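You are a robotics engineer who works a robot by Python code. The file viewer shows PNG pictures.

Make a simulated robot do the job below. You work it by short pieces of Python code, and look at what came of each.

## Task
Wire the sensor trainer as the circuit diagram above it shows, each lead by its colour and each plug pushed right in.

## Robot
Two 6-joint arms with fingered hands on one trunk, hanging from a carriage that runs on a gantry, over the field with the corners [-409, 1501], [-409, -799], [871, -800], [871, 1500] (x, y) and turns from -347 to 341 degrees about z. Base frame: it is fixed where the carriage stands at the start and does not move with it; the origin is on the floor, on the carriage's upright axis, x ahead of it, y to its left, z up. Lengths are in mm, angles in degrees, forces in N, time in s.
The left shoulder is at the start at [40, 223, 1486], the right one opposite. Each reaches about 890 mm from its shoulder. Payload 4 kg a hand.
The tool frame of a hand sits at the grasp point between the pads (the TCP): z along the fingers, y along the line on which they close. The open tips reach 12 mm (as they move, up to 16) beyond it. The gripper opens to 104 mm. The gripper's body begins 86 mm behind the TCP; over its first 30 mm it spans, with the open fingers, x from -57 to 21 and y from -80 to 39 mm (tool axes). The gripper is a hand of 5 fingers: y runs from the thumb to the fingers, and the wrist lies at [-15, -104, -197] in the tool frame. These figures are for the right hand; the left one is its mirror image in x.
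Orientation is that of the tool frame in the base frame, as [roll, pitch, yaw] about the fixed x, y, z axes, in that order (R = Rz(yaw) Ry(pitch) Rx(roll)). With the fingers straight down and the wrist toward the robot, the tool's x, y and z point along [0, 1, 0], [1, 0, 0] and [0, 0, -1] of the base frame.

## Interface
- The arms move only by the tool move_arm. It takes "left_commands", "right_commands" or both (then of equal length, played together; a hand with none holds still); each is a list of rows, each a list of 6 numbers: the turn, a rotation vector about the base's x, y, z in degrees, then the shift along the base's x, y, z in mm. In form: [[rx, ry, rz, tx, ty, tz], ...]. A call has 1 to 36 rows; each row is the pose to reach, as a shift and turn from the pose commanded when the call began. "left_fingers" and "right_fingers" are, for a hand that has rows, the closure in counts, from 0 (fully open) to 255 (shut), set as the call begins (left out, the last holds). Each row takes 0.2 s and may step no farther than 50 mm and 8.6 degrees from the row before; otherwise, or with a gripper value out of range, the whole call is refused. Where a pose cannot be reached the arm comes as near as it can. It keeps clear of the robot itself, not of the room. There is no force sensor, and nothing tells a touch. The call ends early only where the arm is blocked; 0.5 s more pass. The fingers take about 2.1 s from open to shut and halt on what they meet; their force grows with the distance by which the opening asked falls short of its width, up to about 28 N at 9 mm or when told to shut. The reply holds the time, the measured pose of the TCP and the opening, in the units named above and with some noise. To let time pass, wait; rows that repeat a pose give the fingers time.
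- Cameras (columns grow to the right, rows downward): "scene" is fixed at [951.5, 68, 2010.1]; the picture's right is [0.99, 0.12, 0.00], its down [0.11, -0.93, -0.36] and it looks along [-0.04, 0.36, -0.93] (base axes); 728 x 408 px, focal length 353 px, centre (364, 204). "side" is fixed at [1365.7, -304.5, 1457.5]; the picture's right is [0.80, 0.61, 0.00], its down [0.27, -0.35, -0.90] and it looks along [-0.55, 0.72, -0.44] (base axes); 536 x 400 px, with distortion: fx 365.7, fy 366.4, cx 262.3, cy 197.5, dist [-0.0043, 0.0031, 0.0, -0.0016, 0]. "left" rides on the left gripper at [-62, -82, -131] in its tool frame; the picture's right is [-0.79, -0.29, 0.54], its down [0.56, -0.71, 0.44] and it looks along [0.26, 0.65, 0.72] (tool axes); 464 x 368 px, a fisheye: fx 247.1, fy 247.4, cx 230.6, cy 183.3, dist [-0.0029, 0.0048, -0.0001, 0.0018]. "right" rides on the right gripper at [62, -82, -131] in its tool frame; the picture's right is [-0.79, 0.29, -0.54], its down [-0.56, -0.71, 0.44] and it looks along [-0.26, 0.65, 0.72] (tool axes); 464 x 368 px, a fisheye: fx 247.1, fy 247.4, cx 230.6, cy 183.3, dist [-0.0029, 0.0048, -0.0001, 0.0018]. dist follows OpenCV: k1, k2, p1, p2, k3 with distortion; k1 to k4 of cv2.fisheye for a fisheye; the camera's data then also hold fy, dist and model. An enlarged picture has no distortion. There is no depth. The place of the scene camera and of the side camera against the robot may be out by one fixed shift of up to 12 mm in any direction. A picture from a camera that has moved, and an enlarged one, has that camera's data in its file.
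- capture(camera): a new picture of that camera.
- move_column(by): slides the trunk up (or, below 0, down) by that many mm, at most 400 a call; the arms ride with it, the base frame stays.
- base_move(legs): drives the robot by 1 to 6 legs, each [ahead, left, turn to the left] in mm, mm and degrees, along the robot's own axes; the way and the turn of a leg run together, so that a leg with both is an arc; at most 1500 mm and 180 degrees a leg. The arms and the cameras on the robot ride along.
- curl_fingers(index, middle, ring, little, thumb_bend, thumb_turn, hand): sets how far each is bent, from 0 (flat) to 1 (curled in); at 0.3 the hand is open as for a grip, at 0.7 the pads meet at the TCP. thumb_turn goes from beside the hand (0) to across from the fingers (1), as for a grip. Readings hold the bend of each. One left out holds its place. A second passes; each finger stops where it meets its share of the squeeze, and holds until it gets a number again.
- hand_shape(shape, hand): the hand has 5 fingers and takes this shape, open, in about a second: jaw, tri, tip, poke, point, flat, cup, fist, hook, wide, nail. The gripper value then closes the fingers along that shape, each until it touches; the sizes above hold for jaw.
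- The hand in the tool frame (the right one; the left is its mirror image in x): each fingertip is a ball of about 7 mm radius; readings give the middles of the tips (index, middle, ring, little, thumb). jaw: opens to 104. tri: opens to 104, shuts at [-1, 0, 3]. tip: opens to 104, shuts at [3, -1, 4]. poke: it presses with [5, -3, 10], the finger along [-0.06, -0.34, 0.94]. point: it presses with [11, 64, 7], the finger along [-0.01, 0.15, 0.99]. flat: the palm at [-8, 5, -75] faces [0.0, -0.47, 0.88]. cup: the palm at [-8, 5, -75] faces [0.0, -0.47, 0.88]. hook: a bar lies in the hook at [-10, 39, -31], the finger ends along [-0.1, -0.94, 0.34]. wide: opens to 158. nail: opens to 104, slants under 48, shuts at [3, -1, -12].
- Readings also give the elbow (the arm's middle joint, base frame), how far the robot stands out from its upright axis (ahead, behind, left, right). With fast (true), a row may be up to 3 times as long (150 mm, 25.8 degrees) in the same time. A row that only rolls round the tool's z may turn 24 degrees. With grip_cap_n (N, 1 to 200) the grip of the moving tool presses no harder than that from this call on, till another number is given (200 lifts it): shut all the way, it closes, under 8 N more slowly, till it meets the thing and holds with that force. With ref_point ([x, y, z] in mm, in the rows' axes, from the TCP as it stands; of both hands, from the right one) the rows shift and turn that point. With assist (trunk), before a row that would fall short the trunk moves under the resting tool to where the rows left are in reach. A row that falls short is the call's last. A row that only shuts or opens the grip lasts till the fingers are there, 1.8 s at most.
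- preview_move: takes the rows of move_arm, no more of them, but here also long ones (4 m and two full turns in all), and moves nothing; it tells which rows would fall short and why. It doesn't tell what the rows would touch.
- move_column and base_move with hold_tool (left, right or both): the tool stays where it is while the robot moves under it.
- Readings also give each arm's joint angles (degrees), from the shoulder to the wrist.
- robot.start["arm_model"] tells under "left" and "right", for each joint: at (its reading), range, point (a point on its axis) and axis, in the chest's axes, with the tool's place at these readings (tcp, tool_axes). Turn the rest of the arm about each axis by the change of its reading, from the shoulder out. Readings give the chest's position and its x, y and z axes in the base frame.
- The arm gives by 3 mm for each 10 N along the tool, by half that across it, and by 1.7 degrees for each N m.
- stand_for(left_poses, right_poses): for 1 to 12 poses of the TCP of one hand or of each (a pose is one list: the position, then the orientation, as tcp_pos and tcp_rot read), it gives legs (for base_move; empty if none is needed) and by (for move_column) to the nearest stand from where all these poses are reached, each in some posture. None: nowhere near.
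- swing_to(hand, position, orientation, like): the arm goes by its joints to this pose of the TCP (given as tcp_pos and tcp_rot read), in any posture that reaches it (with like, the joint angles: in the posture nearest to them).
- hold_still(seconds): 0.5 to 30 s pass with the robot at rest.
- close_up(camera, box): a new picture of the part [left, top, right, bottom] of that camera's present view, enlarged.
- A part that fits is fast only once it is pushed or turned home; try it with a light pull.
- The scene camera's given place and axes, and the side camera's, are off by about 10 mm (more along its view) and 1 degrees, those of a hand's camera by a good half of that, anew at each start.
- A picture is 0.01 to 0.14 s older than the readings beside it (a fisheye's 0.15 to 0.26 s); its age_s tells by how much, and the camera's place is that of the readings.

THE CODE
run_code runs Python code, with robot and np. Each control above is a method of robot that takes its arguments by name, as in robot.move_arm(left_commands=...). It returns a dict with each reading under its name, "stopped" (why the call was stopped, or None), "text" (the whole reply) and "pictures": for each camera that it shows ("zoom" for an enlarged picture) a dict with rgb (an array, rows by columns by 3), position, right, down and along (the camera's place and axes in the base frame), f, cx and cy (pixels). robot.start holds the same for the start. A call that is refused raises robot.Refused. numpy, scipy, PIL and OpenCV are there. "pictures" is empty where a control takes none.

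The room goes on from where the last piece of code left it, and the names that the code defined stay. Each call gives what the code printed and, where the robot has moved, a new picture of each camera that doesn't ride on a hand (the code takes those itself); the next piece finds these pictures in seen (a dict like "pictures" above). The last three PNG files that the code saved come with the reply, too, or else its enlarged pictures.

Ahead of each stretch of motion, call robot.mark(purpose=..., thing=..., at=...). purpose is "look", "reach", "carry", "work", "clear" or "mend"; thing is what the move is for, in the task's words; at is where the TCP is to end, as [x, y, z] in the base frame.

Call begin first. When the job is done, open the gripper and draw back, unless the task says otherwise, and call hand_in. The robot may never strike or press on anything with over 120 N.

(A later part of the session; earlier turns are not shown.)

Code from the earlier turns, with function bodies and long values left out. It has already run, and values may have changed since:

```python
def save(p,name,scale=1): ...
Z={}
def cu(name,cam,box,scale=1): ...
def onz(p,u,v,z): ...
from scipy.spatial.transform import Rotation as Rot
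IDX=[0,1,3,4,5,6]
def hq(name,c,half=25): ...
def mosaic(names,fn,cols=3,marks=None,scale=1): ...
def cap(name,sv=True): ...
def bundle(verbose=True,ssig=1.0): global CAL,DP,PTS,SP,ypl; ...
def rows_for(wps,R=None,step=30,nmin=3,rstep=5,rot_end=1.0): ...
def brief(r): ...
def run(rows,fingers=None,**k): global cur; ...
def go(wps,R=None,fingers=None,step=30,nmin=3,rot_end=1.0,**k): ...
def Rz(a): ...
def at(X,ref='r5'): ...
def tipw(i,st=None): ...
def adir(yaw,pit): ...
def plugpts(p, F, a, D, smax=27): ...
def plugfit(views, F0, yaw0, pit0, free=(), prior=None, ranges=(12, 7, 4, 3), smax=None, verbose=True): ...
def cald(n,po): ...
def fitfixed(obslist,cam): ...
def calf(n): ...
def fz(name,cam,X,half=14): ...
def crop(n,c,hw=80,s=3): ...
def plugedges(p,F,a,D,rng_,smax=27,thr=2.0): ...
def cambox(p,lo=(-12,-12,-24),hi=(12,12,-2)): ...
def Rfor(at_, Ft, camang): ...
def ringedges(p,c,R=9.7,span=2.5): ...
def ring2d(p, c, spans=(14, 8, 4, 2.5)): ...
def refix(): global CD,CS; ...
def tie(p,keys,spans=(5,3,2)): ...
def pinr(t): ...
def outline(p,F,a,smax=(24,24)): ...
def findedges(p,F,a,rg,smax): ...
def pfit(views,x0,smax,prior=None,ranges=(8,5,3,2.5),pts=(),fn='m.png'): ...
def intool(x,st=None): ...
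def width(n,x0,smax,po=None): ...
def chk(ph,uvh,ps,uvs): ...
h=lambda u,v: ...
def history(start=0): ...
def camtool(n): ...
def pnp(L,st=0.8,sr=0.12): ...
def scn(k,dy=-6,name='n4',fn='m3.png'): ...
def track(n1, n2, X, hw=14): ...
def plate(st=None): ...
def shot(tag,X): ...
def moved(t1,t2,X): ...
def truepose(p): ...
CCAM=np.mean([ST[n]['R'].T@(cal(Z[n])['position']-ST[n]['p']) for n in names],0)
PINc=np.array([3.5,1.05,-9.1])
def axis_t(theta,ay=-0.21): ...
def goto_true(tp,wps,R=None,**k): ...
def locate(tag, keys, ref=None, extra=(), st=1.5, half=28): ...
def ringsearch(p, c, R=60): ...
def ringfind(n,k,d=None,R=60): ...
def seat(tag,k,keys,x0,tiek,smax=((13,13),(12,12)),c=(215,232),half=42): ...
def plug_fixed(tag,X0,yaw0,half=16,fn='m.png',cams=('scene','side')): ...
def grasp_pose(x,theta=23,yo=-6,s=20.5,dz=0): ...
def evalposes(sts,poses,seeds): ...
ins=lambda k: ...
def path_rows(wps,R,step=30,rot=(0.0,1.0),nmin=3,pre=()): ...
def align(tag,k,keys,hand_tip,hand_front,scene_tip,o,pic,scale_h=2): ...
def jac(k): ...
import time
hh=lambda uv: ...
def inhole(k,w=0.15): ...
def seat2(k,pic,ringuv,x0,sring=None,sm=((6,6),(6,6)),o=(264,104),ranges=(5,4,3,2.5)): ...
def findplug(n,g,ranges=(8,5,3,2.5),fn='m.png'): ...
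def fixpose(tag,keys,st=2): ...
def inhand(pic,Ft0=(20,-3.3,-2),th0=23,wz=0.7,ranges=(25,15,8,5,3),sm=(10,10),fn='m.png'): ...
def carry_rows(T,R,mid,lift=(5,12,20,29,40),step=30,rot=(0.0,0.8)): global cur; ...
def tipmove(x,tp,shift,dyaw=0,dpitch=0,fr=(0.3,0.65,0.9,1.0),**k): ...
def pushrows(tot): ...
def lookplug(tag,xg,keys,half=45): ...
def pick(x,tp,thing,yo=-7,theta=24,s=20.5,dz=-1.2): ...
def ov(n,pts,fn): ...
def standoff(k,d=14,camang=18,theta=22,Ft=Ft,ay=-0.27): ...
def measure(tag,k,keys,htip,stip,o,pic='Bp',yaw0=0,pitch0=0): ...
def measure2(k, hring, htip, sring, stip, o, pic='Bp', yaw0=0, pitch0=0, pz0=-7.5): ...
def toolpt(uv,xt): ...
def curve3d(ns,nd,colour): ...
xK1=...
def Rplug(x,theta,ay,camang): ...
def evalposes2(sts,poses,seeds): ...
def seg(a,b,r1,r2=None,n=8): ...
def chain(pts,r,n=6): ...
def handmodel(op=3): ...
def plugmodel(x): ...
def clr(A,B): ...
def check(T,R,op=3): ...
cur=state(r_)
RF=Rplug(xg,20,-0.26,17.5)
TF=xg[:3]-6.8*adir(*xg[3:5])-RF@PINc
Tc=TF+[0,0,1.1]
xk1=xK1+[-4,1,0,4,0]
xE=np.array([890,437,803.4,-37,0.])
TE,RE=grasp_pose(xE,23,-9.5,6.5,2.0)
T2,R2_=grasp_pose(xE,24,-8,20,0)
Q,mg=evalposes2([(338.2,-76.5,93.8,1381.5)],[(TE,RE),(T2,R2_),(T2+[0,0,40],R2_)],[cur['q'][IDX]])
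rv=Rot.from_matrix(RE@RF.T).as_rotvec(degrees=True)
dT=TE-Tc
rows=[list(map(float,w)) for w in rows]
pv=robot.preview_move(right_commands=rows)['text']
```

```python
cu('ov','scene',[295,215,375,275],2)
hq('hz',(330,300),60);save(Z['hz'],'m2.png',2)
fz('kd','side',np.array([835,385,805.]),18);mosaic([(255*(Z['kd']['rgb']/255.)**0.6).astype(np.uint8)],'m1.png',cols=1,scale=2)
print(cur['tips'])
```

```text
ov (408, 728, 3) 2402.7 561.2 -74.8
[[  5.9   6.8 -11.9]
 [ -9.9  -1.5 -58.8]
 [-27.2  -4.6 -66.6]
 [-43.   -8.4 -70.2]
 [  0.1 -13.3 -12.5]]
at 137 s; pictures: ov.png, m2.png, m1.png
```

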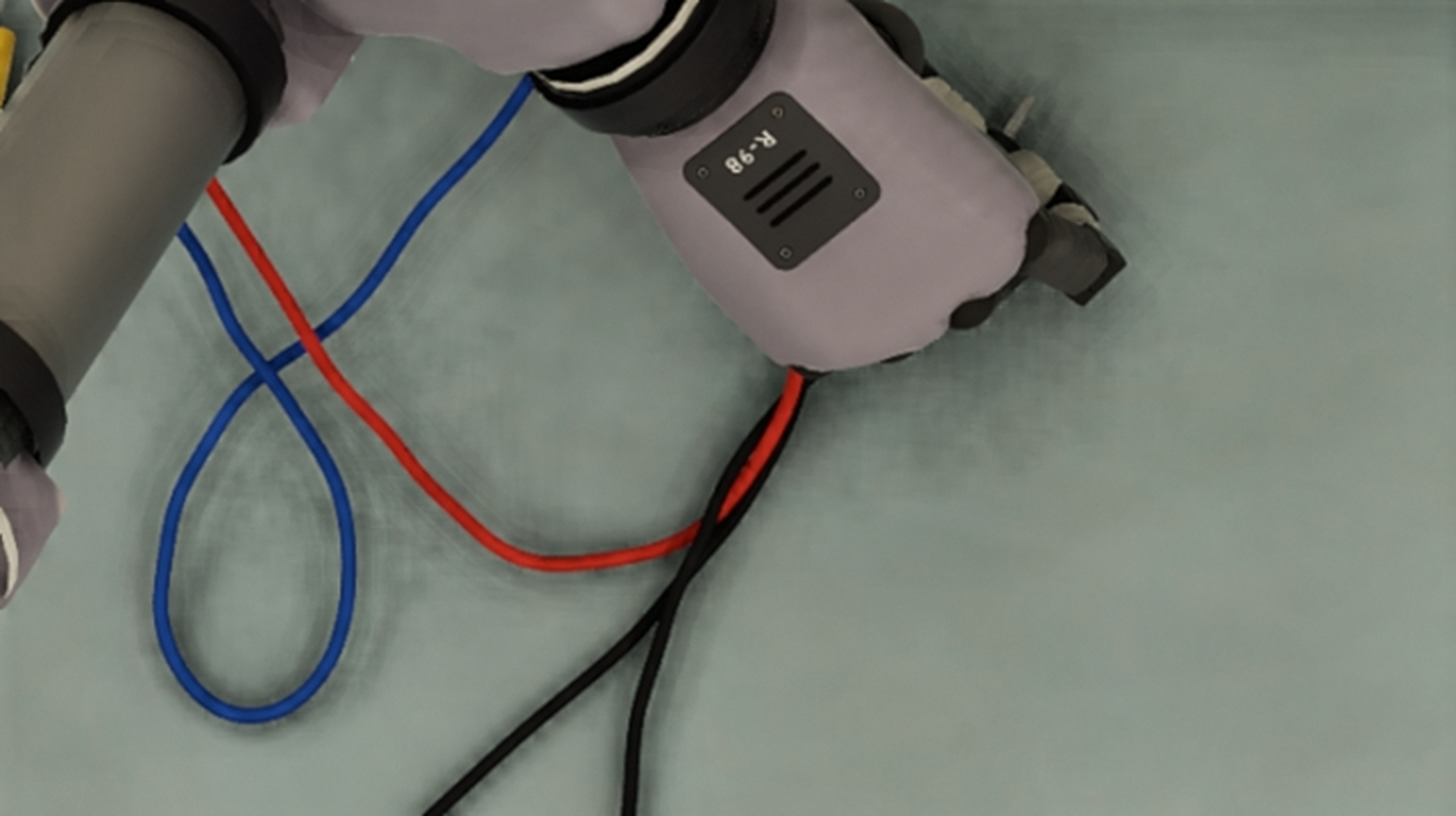

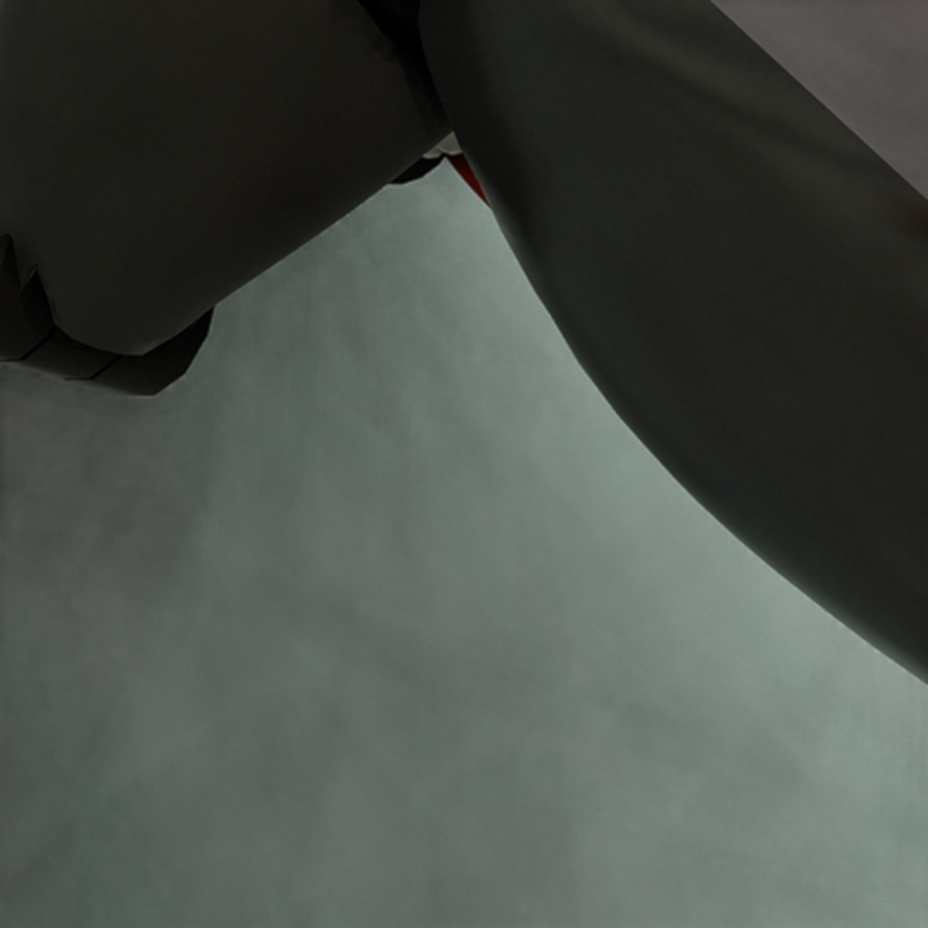

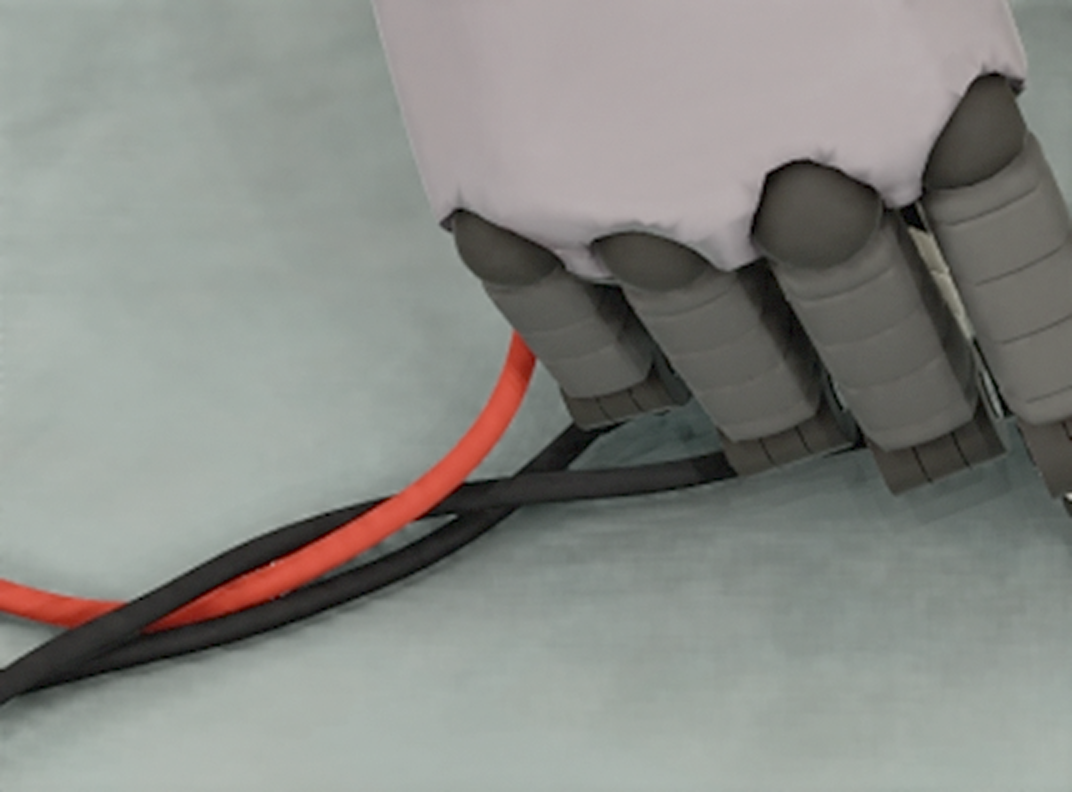

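```python
pd=calf('kd')
for uv,z in [((200,640),799),((380,580),799),((515,490),800),((560,455),801),((590,432),802)]: print('K1 cable',onz(pd,*hh(uv),z).round())
for uv,z in [((520,490),806),((640,478),804),((730,465),803)]: print('K2 cable',onz(pd,*hh(uv),z).round())
fixpose('g_',['I1','I2','Q2'],st=3);tp=truepose(cald('g_I1','g_'));print(tp['p'],cur['p'])
p=cald('Yp','g_');p['skip']=(1,)
x=pfit([p],[890,437,805,-33,3],[(3,3)],prior=lambda x:[(x[2]-805)/1.0],ranges=(25,15,8,4,3),pts=[(0,13.95,hh((246,468)),1.0)]);intool(x,tp)
hq('hz',(262,255),22);mosaic([(255*(Z['hz']['rgb']/255.)**0.5).astype(np.uint8)],'m2.png',cols=1,scale=2)
```

```text
K1 cable [826. 325. 799.]
K1 cable [838. 348. 799.]
K1 cable [841. 373. 800.]
K1 cable [842. 381. 801.]
K1 cable [843. 386. 802.]
K2 cable [846. 367. 806.]
K2 cable [856. 380. 804.]
K2 cable [863. 391. 803.]
 ring g_I1 I1 [20.2, -9.5] scale -0.02 med 0.84 27 q 30.0
 ring g_I2 I2 [20.2, -15.2] scale -0.02 med 0.98 38 q 40.0
 ring g_Q2 Q2 [12.7, -6.3] scale -0.016 med 0.48 71 q 40.0
pnp [-0.93, 1.28, -0.54] [-0.0, -0.08, 0.08] res [0.4, -0.0, -0.4, 0.4, 0.1, -0.6, -0.3, 0.4, -0.2, -0.0, -0.7, 0.6]
[883.67 433.09 795.13] [884.6 430.1 795.8]
F [887.33, 437.01, 803.83] yaw/pitch [-22.7, -6.1] tip [892.68, 449.8, 802.34] [(29, 22, 0.44)]
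in tool F [8.19, -0.94, -6.04] axis [0.795, -0.391, 0.464] theta 30.3 pinch [3.5, 1.37, -8.78]
at 137 s; pictures: m.png, m2.png
```

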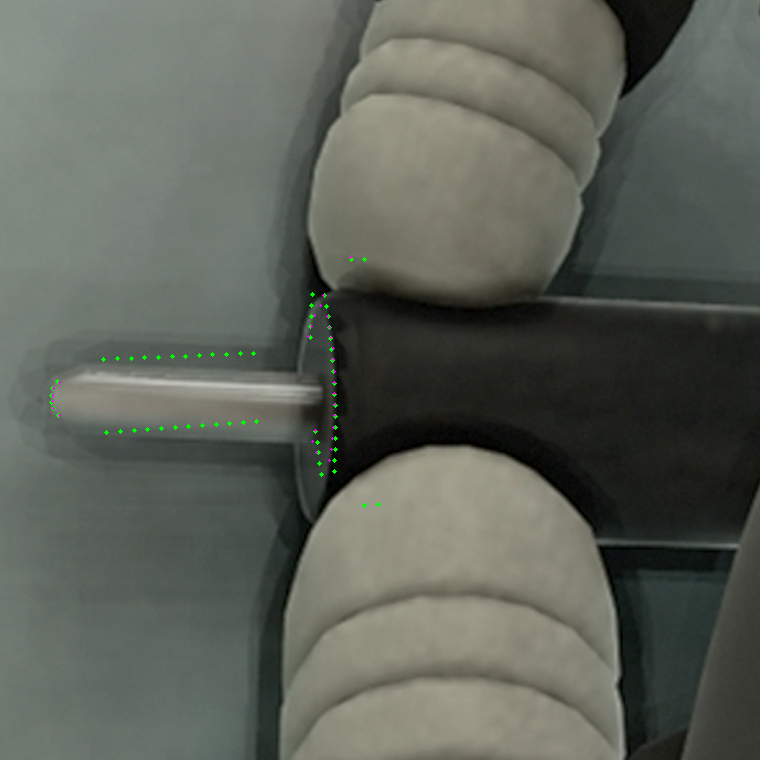

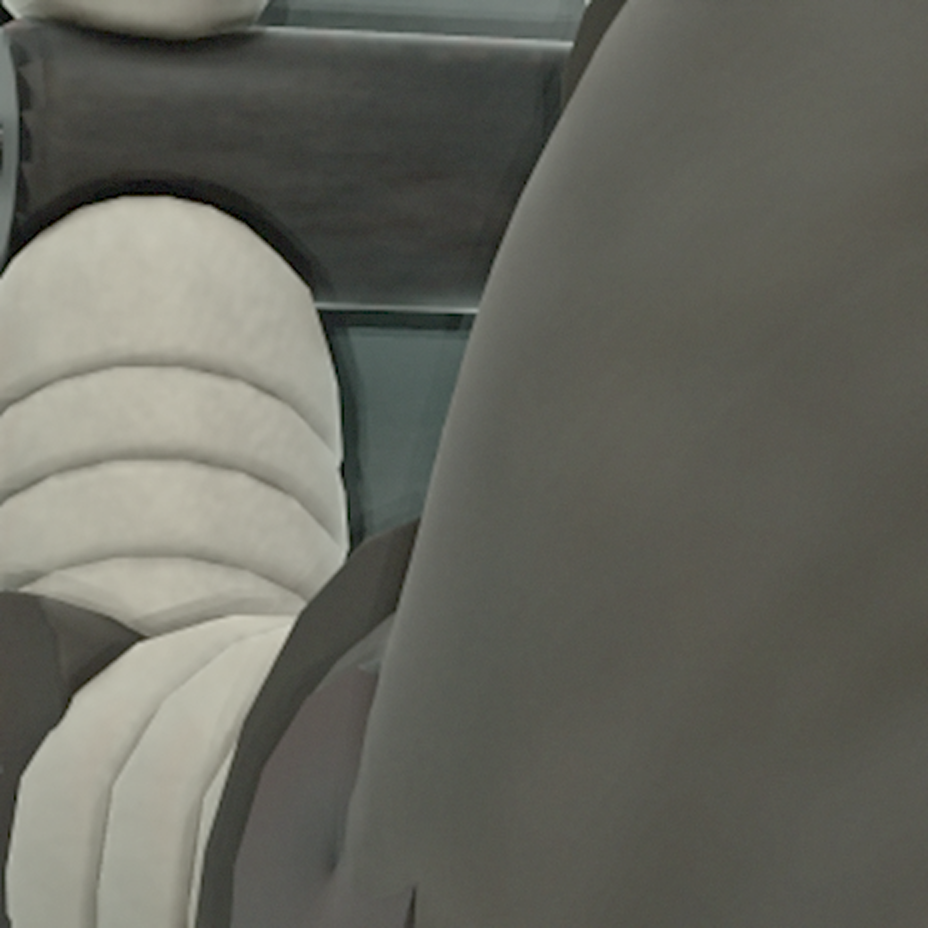

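```python
A_=onz(p,*hh((246,468)),804.3);B_=onz(p,*hh((452,476)),804.3);yw=np.degrees(np.arctan2(-(A_-B_)[0],(A_-B_)[1]));print(A_,B_,yw,np.linalg.norm(A_-B_))
xg=np.r_[B_[:2],803.4,yw,0]
T2,R2_=grasp_pose(xg,24,-9,19.5,0.3)
rv=Rot.from_matrix(R2_@tp['R'].T).as_rotvec(degrees=True);dT=T2-tp['p'];print(rv,dT)
robot.mark(purpose='reach',thing='first plug of the black lead',at=[float(v) for v in T2])
run([[0]*6],fingers=203)
rows=[np.r_[a*rv,a*dT[:2],z] for a,z in ((0.2,1.2),(0.55,1.5),(0.88,0.8),(1,dT[2]))]
run([list(map(float,w)) for w in rows])
time.sleep(0.4)
hq('Yp',(225,232),46);save(Z['Yp'],'m2.png',2)
Ft_,a_=inhand('Yp',(19.5,-3,-1),24,wz=3,fn='m3.png')
fz('kd','side',np.array([850,395,805.]),22);save(Z['kd'],'m1.png',2)
```

```text
[892.   450.29 804.3 ] [885.99 437.93 804.3 ] -25.915561447483412 13.739830297517166
[ 0.81 -0.81 11.41] [ -7.43 -11.43  -1.08]
t 138.3 p [884.6 430.1 795.8] rot [-175.6, -21.8, 41.9] w 21.8 tips [  7.8  16.7 -12.1] [  0.5 -18.8 -12.7] q [ 30.  17.   0.  30. -24. -72. 149.] chest z 1383.0 stopped None
  ! right joints allow a turn about the tool's z of: [10.0, -110.0]
t 139.5 p [875.2 419.7 796.7] rot [-175.5, -23.3, 53.0] w 21.7 tips [  7.   17.9 -11.8] [  0.9 -19.6 -13.2] q [ 18.  18.   0.  48. -24. -71. 140.] chest z 1383.1 stopped None
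  ! right joints allow a turn about the tool's z of: [60.0, -90.0]
F [888.24, 433.24, 804.85] yaw/pitch [-57.7, -1.8] tip [900.02, 440.69, 804.4] [(14, 11, 0.32)]
in tool F [20.68, 1.51, -1.45] axis [0.847, 0.386, 0.367] theta 23.4 pinch [3.5, -6.32, -8.88]
at 141 s; pictures: scene, side, m2.png, m3.png, m1.png
```

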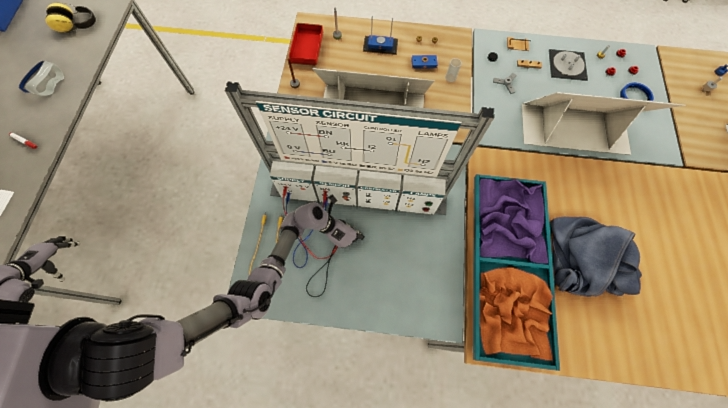

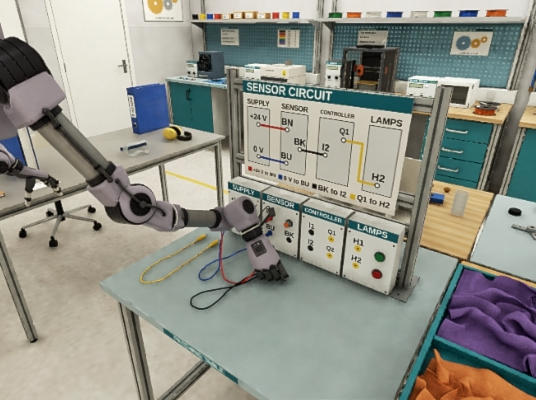

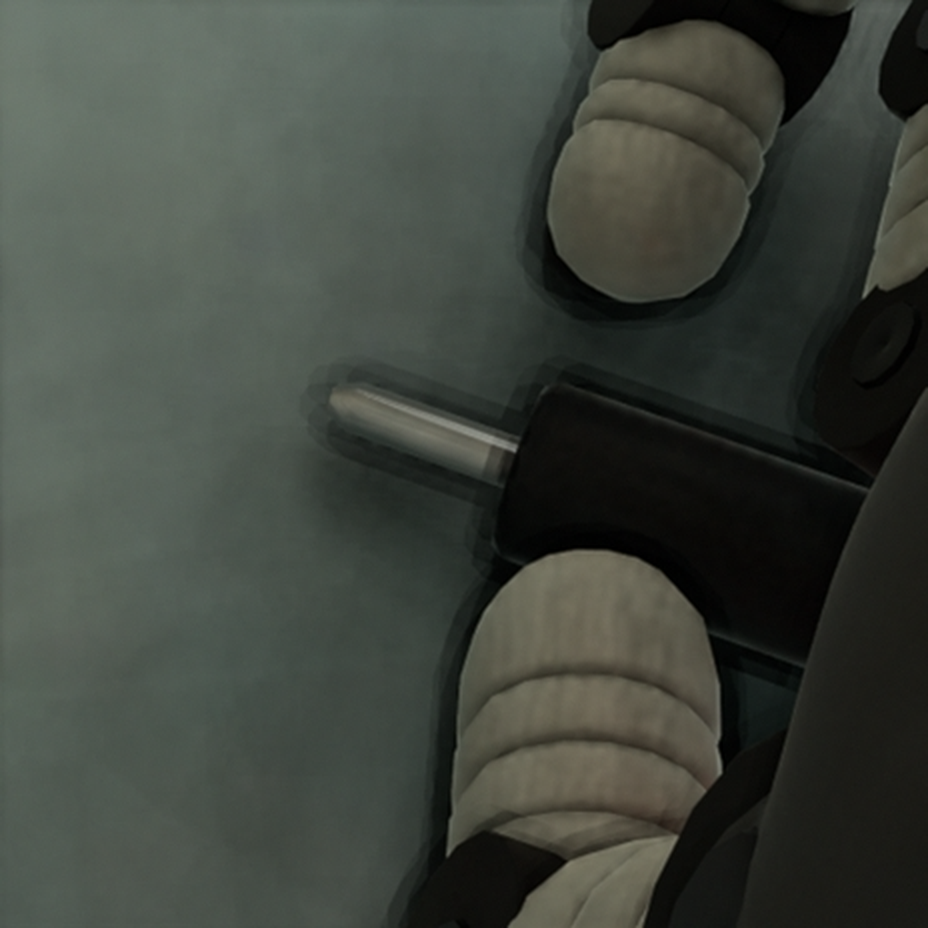

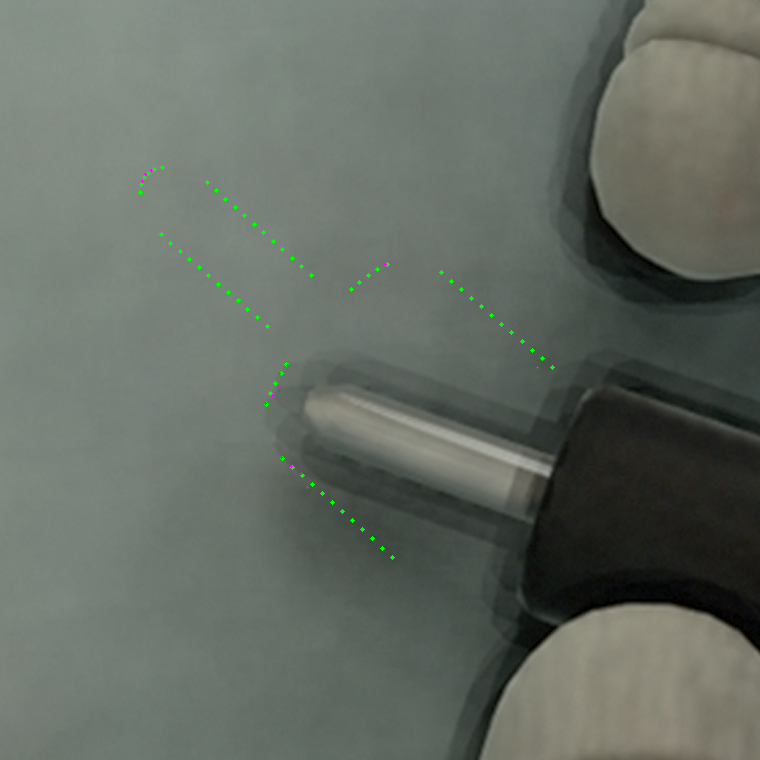

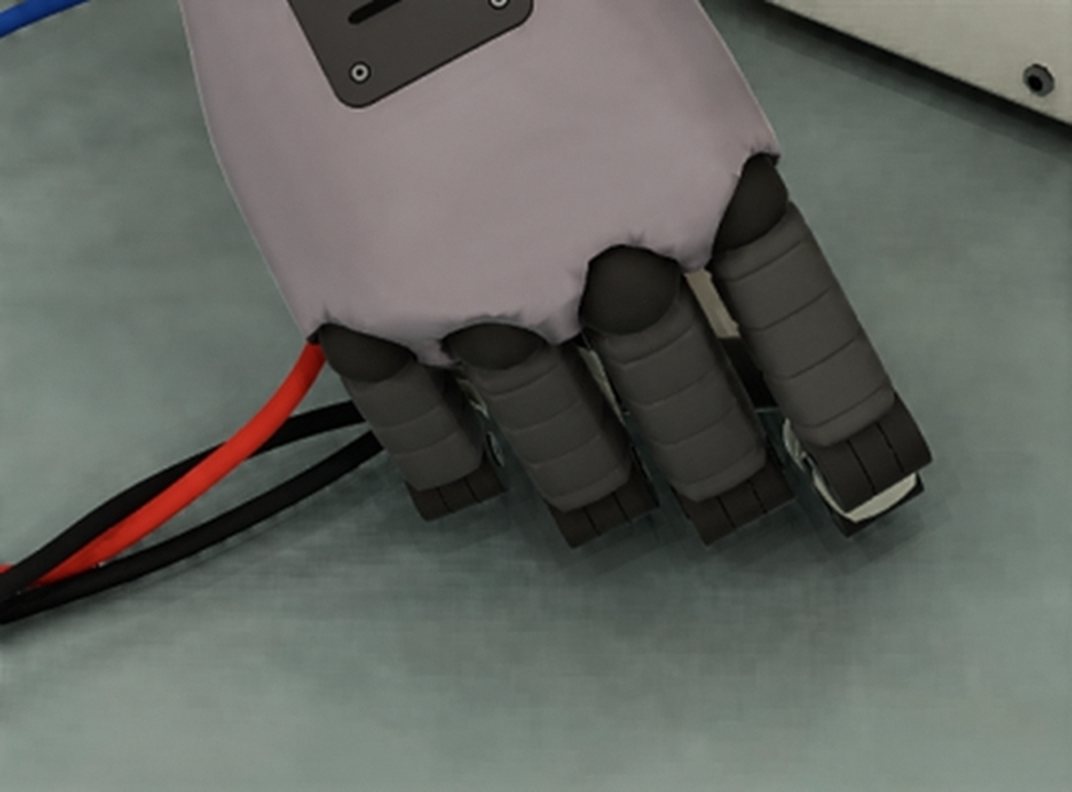

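```python
cap('h_r',False);fixpose('h_',['I1','I2','Q2'],st=3);p=cald('Yp','h_');tp=truepose(p);print(tp['p'],cur['p']);p['skip']=(1,)
A_=onz(p,*hh((329,398)),803.4);B_=onz(p,*hh((508,463)),803.4);yw=np.degrees(np.arctan2(-(A_-B_)[0],(A_-B_)[1]));print(A_,B_,yw,np.linalg.norm(A_-B_))
x=pfit([p],np.r_[B_,yw,0],[(18,2)],prior=lambda x:[(x[2]-803.4)/0.3],ranges=(6,4,3));intool(x,tp)
cu('ov','scene',[295,215,375,275],2);fz('kd','side',np.array([820,380,825.]),40);save(Z['kd'],'m1.png',2)
CR=curve3d('ov','kd','red')
for y0 in range(300,440,10):
    m=(np.abs(CR[:,1]-y0)<2)&(CR[:,0]>760)
    if m.any(): print('red',y0,np.unique((CR[m][:,[0,2]]/4).round()*4,axis=0).tolist())
```

```text
ring h_I1 I1 [25.4, -0.1] scale 0.01 med 0.48 37 q 30.0
 ring h_I2 I2 [32.1, -1.9] scale -0.027 med 1.14 31 q 40.0
 ring h_Q2 Q2 [21.5, 1.2] scale -0.018 med 0.59 60 q 40.0
pnp [-2.69, 0.35, -0.05] [0.01, -0.11, 0.13] res [0.9, -0.1, -1.1, 0.8, 0.3, -1.0, -0.9, 0.1, -0.0, 0.1, -0.9, 1.1]
[876.46 422.37 794.85] [875.2 419.7 796.7]
[886.18 438.59 803.4 ] [878.98 427.98 803.4 ] -34.183693231203364 12.823319116631822
F [879.43, 428.12, 803.45] yaw/pitch [-34.6, -0.5] tip [887.36, 439.6, 803.33] [(23, 17, 0.55)]
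in tool F [9.25, -1.49, -5.28] axis [0.915, -0.007, 0.404] theta 23.8 pinch [3.5, -1.45, -7.82]
ov (408, 728, 3) 2402.7 561.2 -74.8
red 300 [[760.0, 844.0], [760.0, 852.0], [760.0, 856.0], [760.0, 860.0], [760.0, 864.0], [760.0, 868.0], [760.0, 880.0], [760.0, 884.0], [764.0, 856.0], [764.0, 860.0], [764.0, 864.0], [764.0, 872.0]]
red 310 [[796.0, 800.0], [800.0, 800.0], [804.0, 800.0]]
red 320 [[812.0, 800.0], [820.0, 804.0]]
red 330 [[820.0, 808.0], [824.0, 808.0]]
red 340 [[828.0, 812.0], [828.0, 816.0]]
red 350 [[832.0, 820.0]]
at 141 s; pictures: m.png, ov.png, m1.png
```

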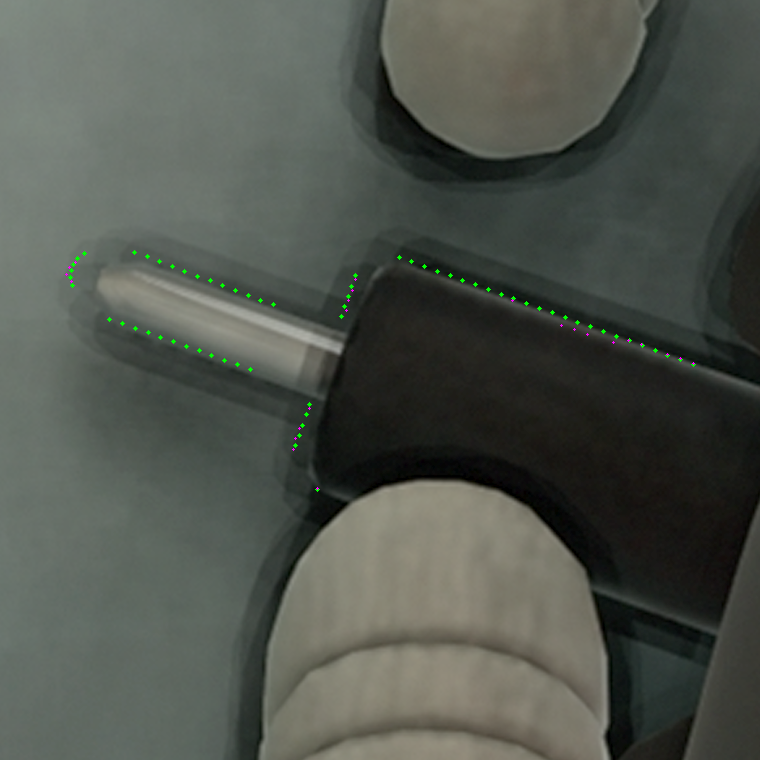

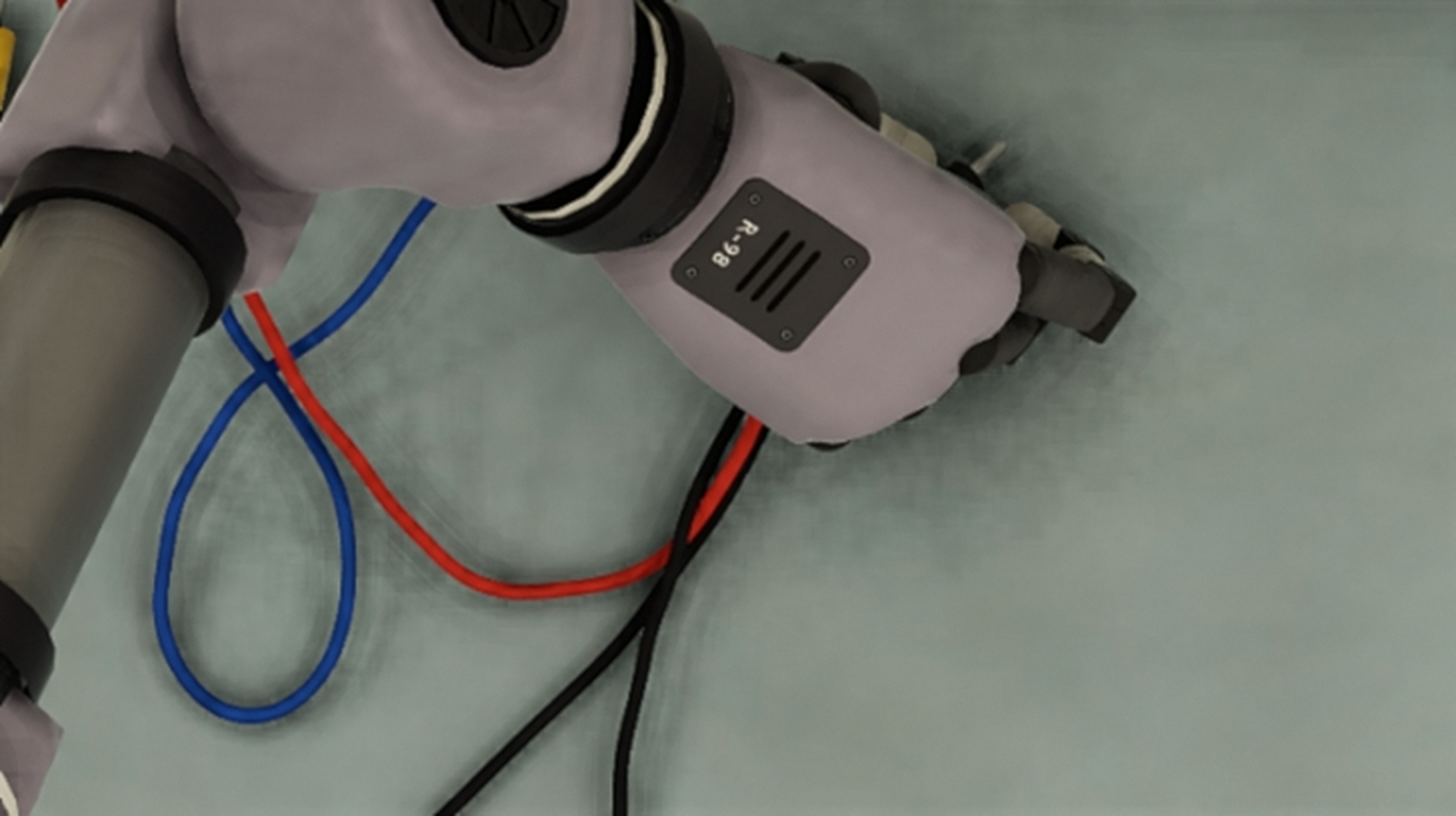

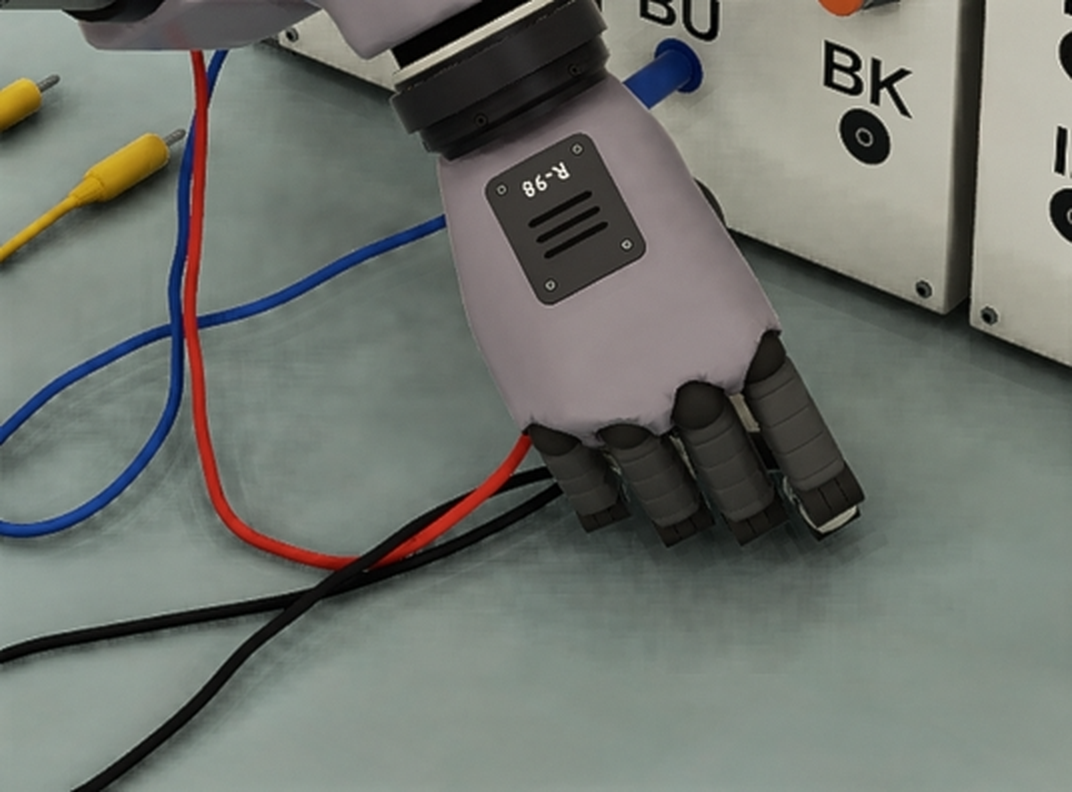

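```python
xg=np.array([878.7,427.2,803.4,-34.3,0])
R3=Rz(-4.5)@tp['R'];T3=xg[:3]-15*adir(xg[3],0)-R3@PINc;T3[2]=tp['p'][2]-0.6
rv=np.array([0,0,-4.5]);dT=T3-tp['p'];print(T3,dT)
rows=[np.r_[a*rv,a*dT[:2],z] for a,z in ((0.2,1.2),(0.55,1.5),(0.88,0.8),(1,dT[2]))]
run([list(map(float,w)) for w in rows])
time.sleep(0.4)
hq('Yp',(225,232),46);save(Z['Yp'],'m2.png',2)
fz('kd','side',np.array([850,395,805.]),22);save(Z['kd'],'m1.png',2)
```

```text
[869.14 416.22 794.25] [-7.32 -6.15 -0.6 ]
t 142.3 p [869.4 412.7 796. ] rot [-175.4, -23.1, 48.5] w 21.7 tips [  7.   17.9 -11.8] [  0.7 -19.1 -13.5] q [ 19.  17.   0.  47. -24. -74. 144.] chest z 1383.1 stopped None
  ! right joints allow a turn about the tool's z of: [50.0, -100.0]
at 143 s; pictures: scene, side, m2.png, m1.png
```

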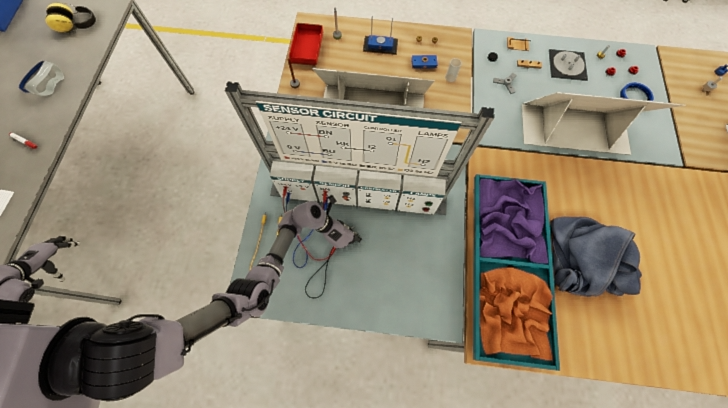

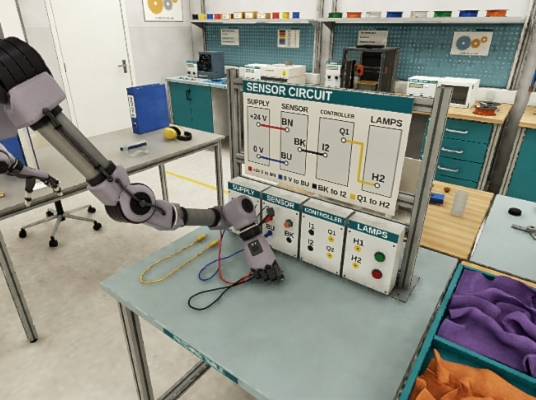

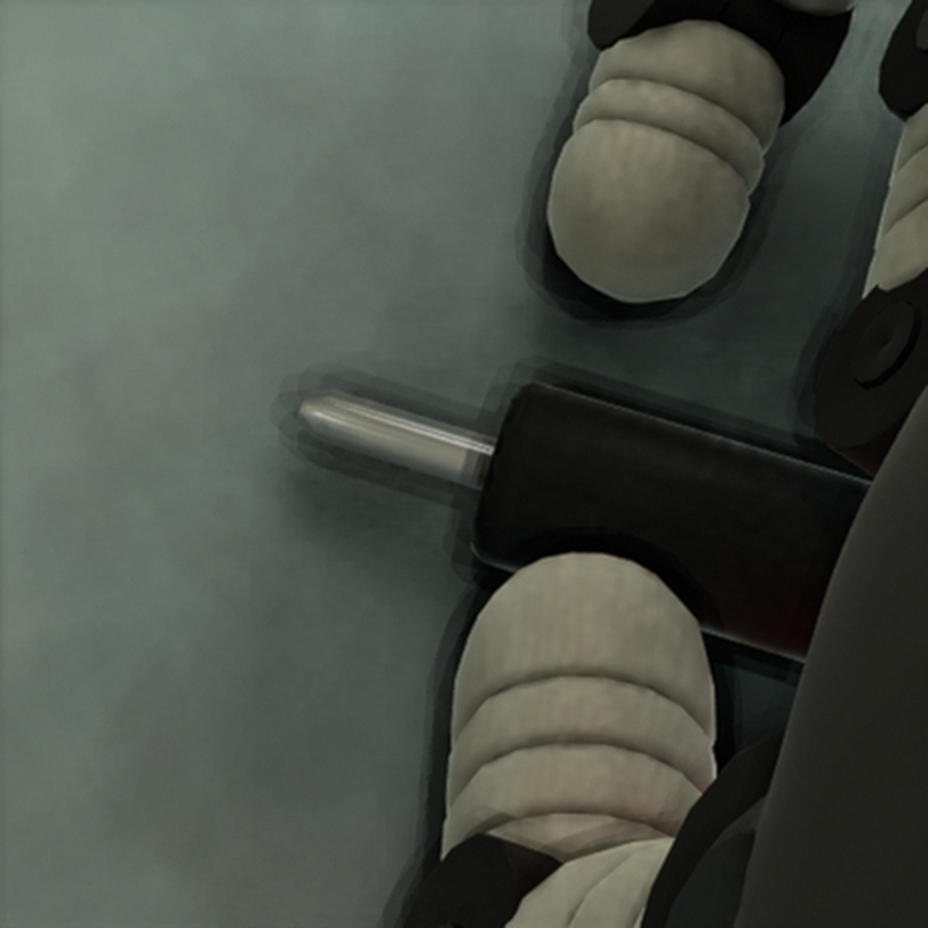

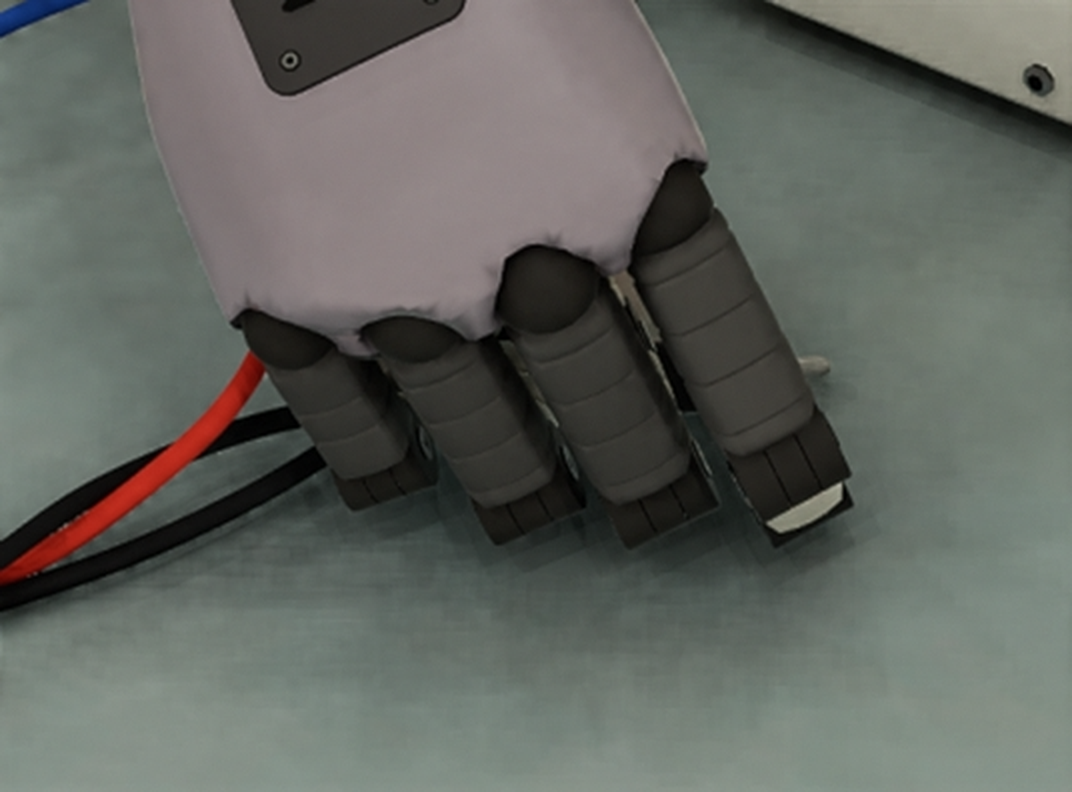

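```python
robot.mark(purpose='mend',thing='lift off the black lead to grip its plug anew',at=[872,416,832])
run([[0,0,0,0,0,6],[0,0,0,0,0,16],[0,0,0,1,1,27],[0,0,0,2,2,36]])
time.sleep(0.6)
cap('i_r');cu('ov','scene',[295,215,375,275],2)
fz('kd','side',np.array([845,390,808.]),26);save(Z['kd'],'m1.png',2)
```

```text
t 144.5 p [870.7 415.7 831.6] rot [-175.6, -23.1, 48.7] w 21.3 tips [  7.   17.9 -11.8] [  1.  -18.9 -12.8] q [ 17.  18.   0.  57. -22. -81. 140.] chest z 1383.0 stopped None
  ! right joints allow a turn about the tool's z of: [50.0, -300.0]
ov (408, 728, 3) 2402.7 561.2 -74.8
at 145 s; pictures: scene, side, i_r.png, ov.png, m1.png
```

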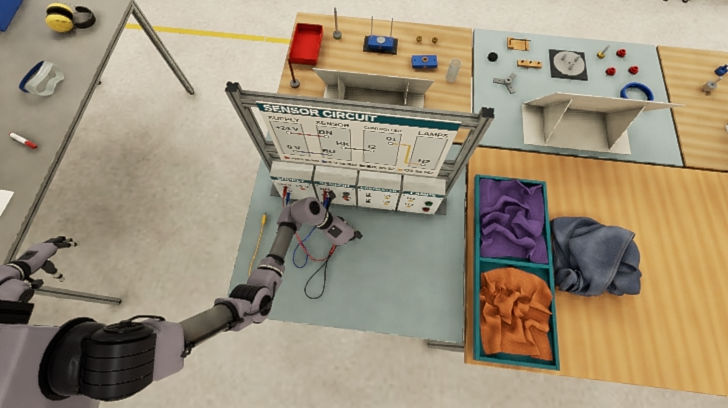

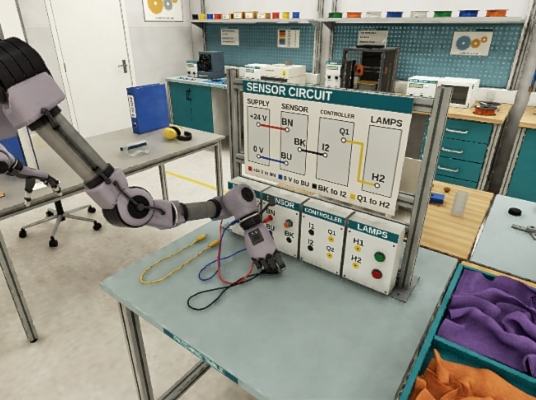

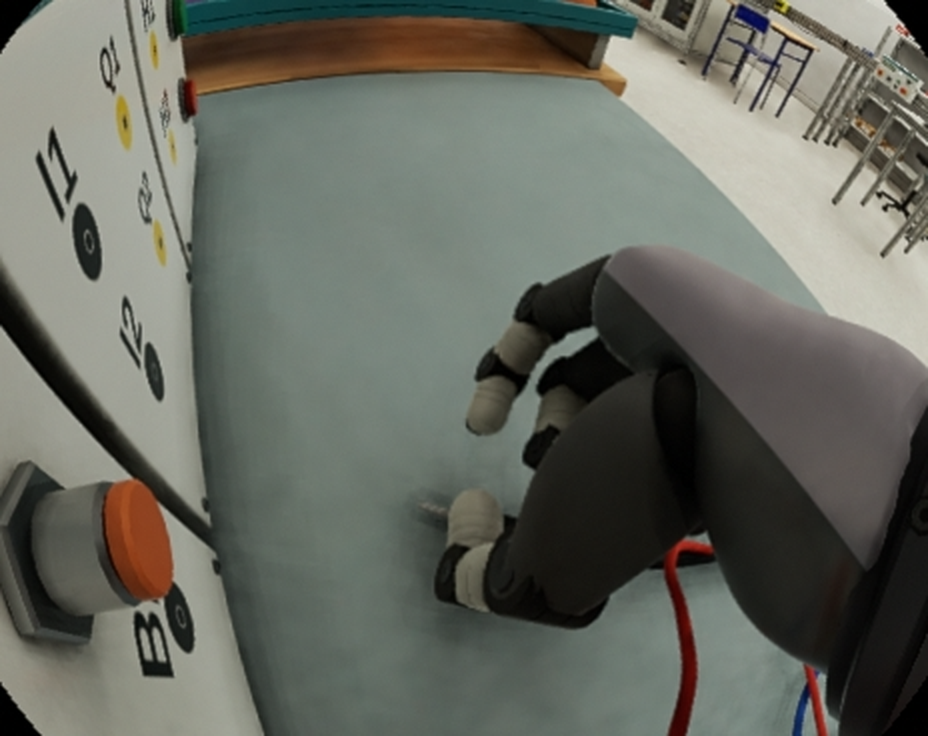

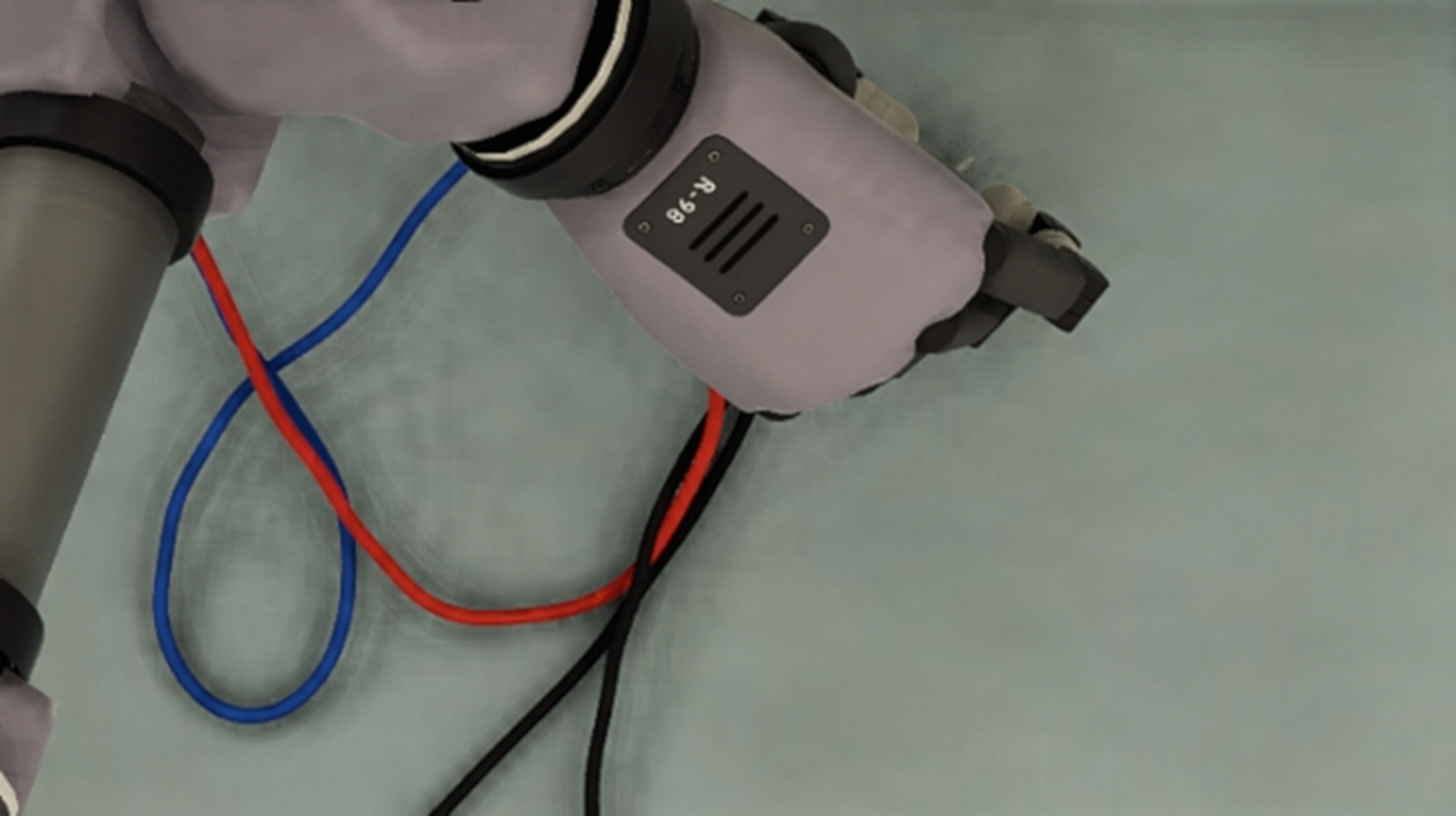

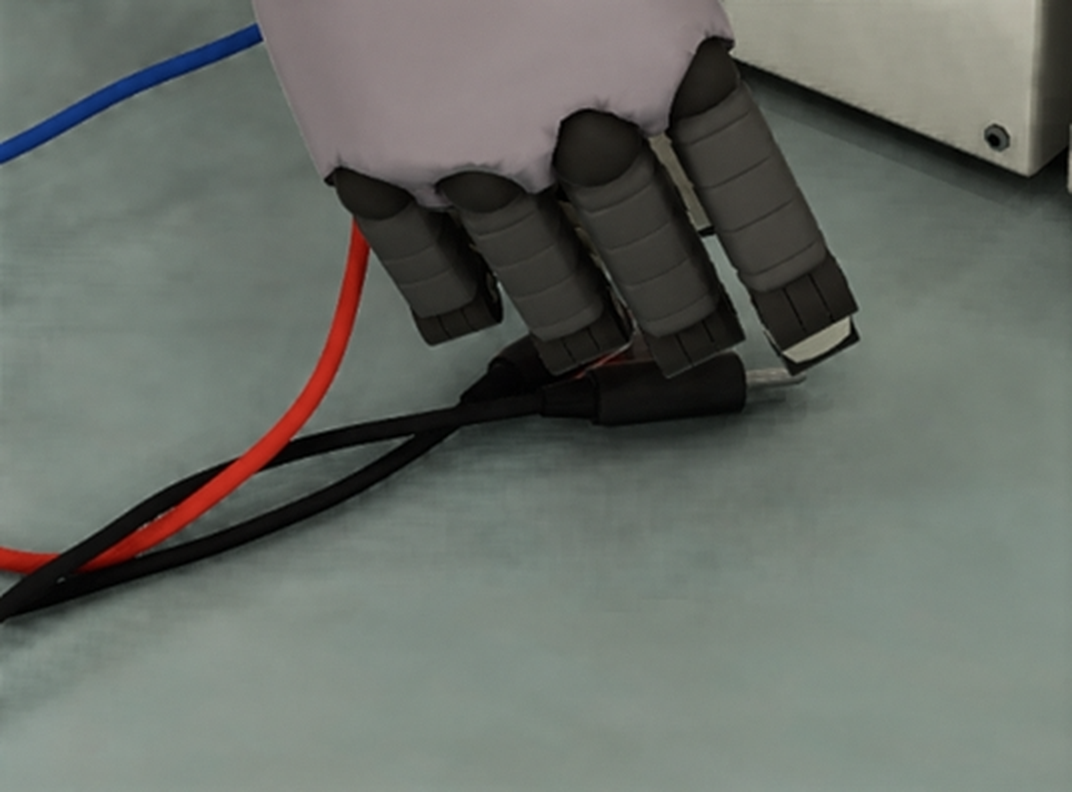

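```python
fz('k2d','side',np.array([850,402,805.]),16);mosaic([(255*(Z['k2d']['rgb']/255.)**0.6).astype(np.uint8)],'m1.png',cols=1,scale=2)
pd=calf('kd')
for nm_,uv,z in [('K2 tip',(806,375),803),('K2 F',(738,382),803.4),('K2 rear',(597,397),804.5),('K2 neck',(543,402),805),('K1 neck',(470,402),803),('K1 rear',(505,372),803.4)]: print(nm_,onz(pd,*hh(uv),z).round(1))
fixpose('i_',['I1','I2','Q2','BK'],st=3);tp=truepose(cald('i_I1','i_'));print(tp['p'],cur['p'])
hq('hz',(235,275),45);mosaic([(255*(Z['hz']['rgb']/255.)**0.6).astype(np.uint8)],'m2.png',cols=1,scale=2)
print('tip scene',onz(calf('ov'),*hh((973,157)),803.2))
```

```text
K2 tip [879.4 432.1 803. ]
K2 F [870.3 421.9 803.4]
K2 rear [852.  400.5 804.5]
K2 neck [845.  392.5 805. ]
K1 neck [832.1 386.2 803. ]
K1 rear [832.2 397.5 803.4]
 ring i_I1 I1 [35.9, -0.9] scale -0.028 med 0.67 37 q 30.0
 ring i_I2 I2 [34.0, -6.7] scale -0.032 med 0.88 41 q 40.0
 ring i_Q2 Q2 [24.7, 0.3] scale -0.028 med 0.48 72 q 40.0
 ring i_BK BK [36.8, -10.3] scale -0.079 med 0.5 44 q 21.0
pnp [-2.77, 0.57, -0.92] [-0.01, -0.04, 0.07] res [0.3, -0.6, 0.0, 2.2, 0.0, -1.3, -0.4, -0.6, -0.9, 0.2, -0.3, -0.0, -0.3, 0.6]
[872.86 418.29 830.35] [870.7 415.7 831.6]
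tip scene [878.76 432.57 803.2 ]
at 145 s; pictures: m1.png, m2.png
```

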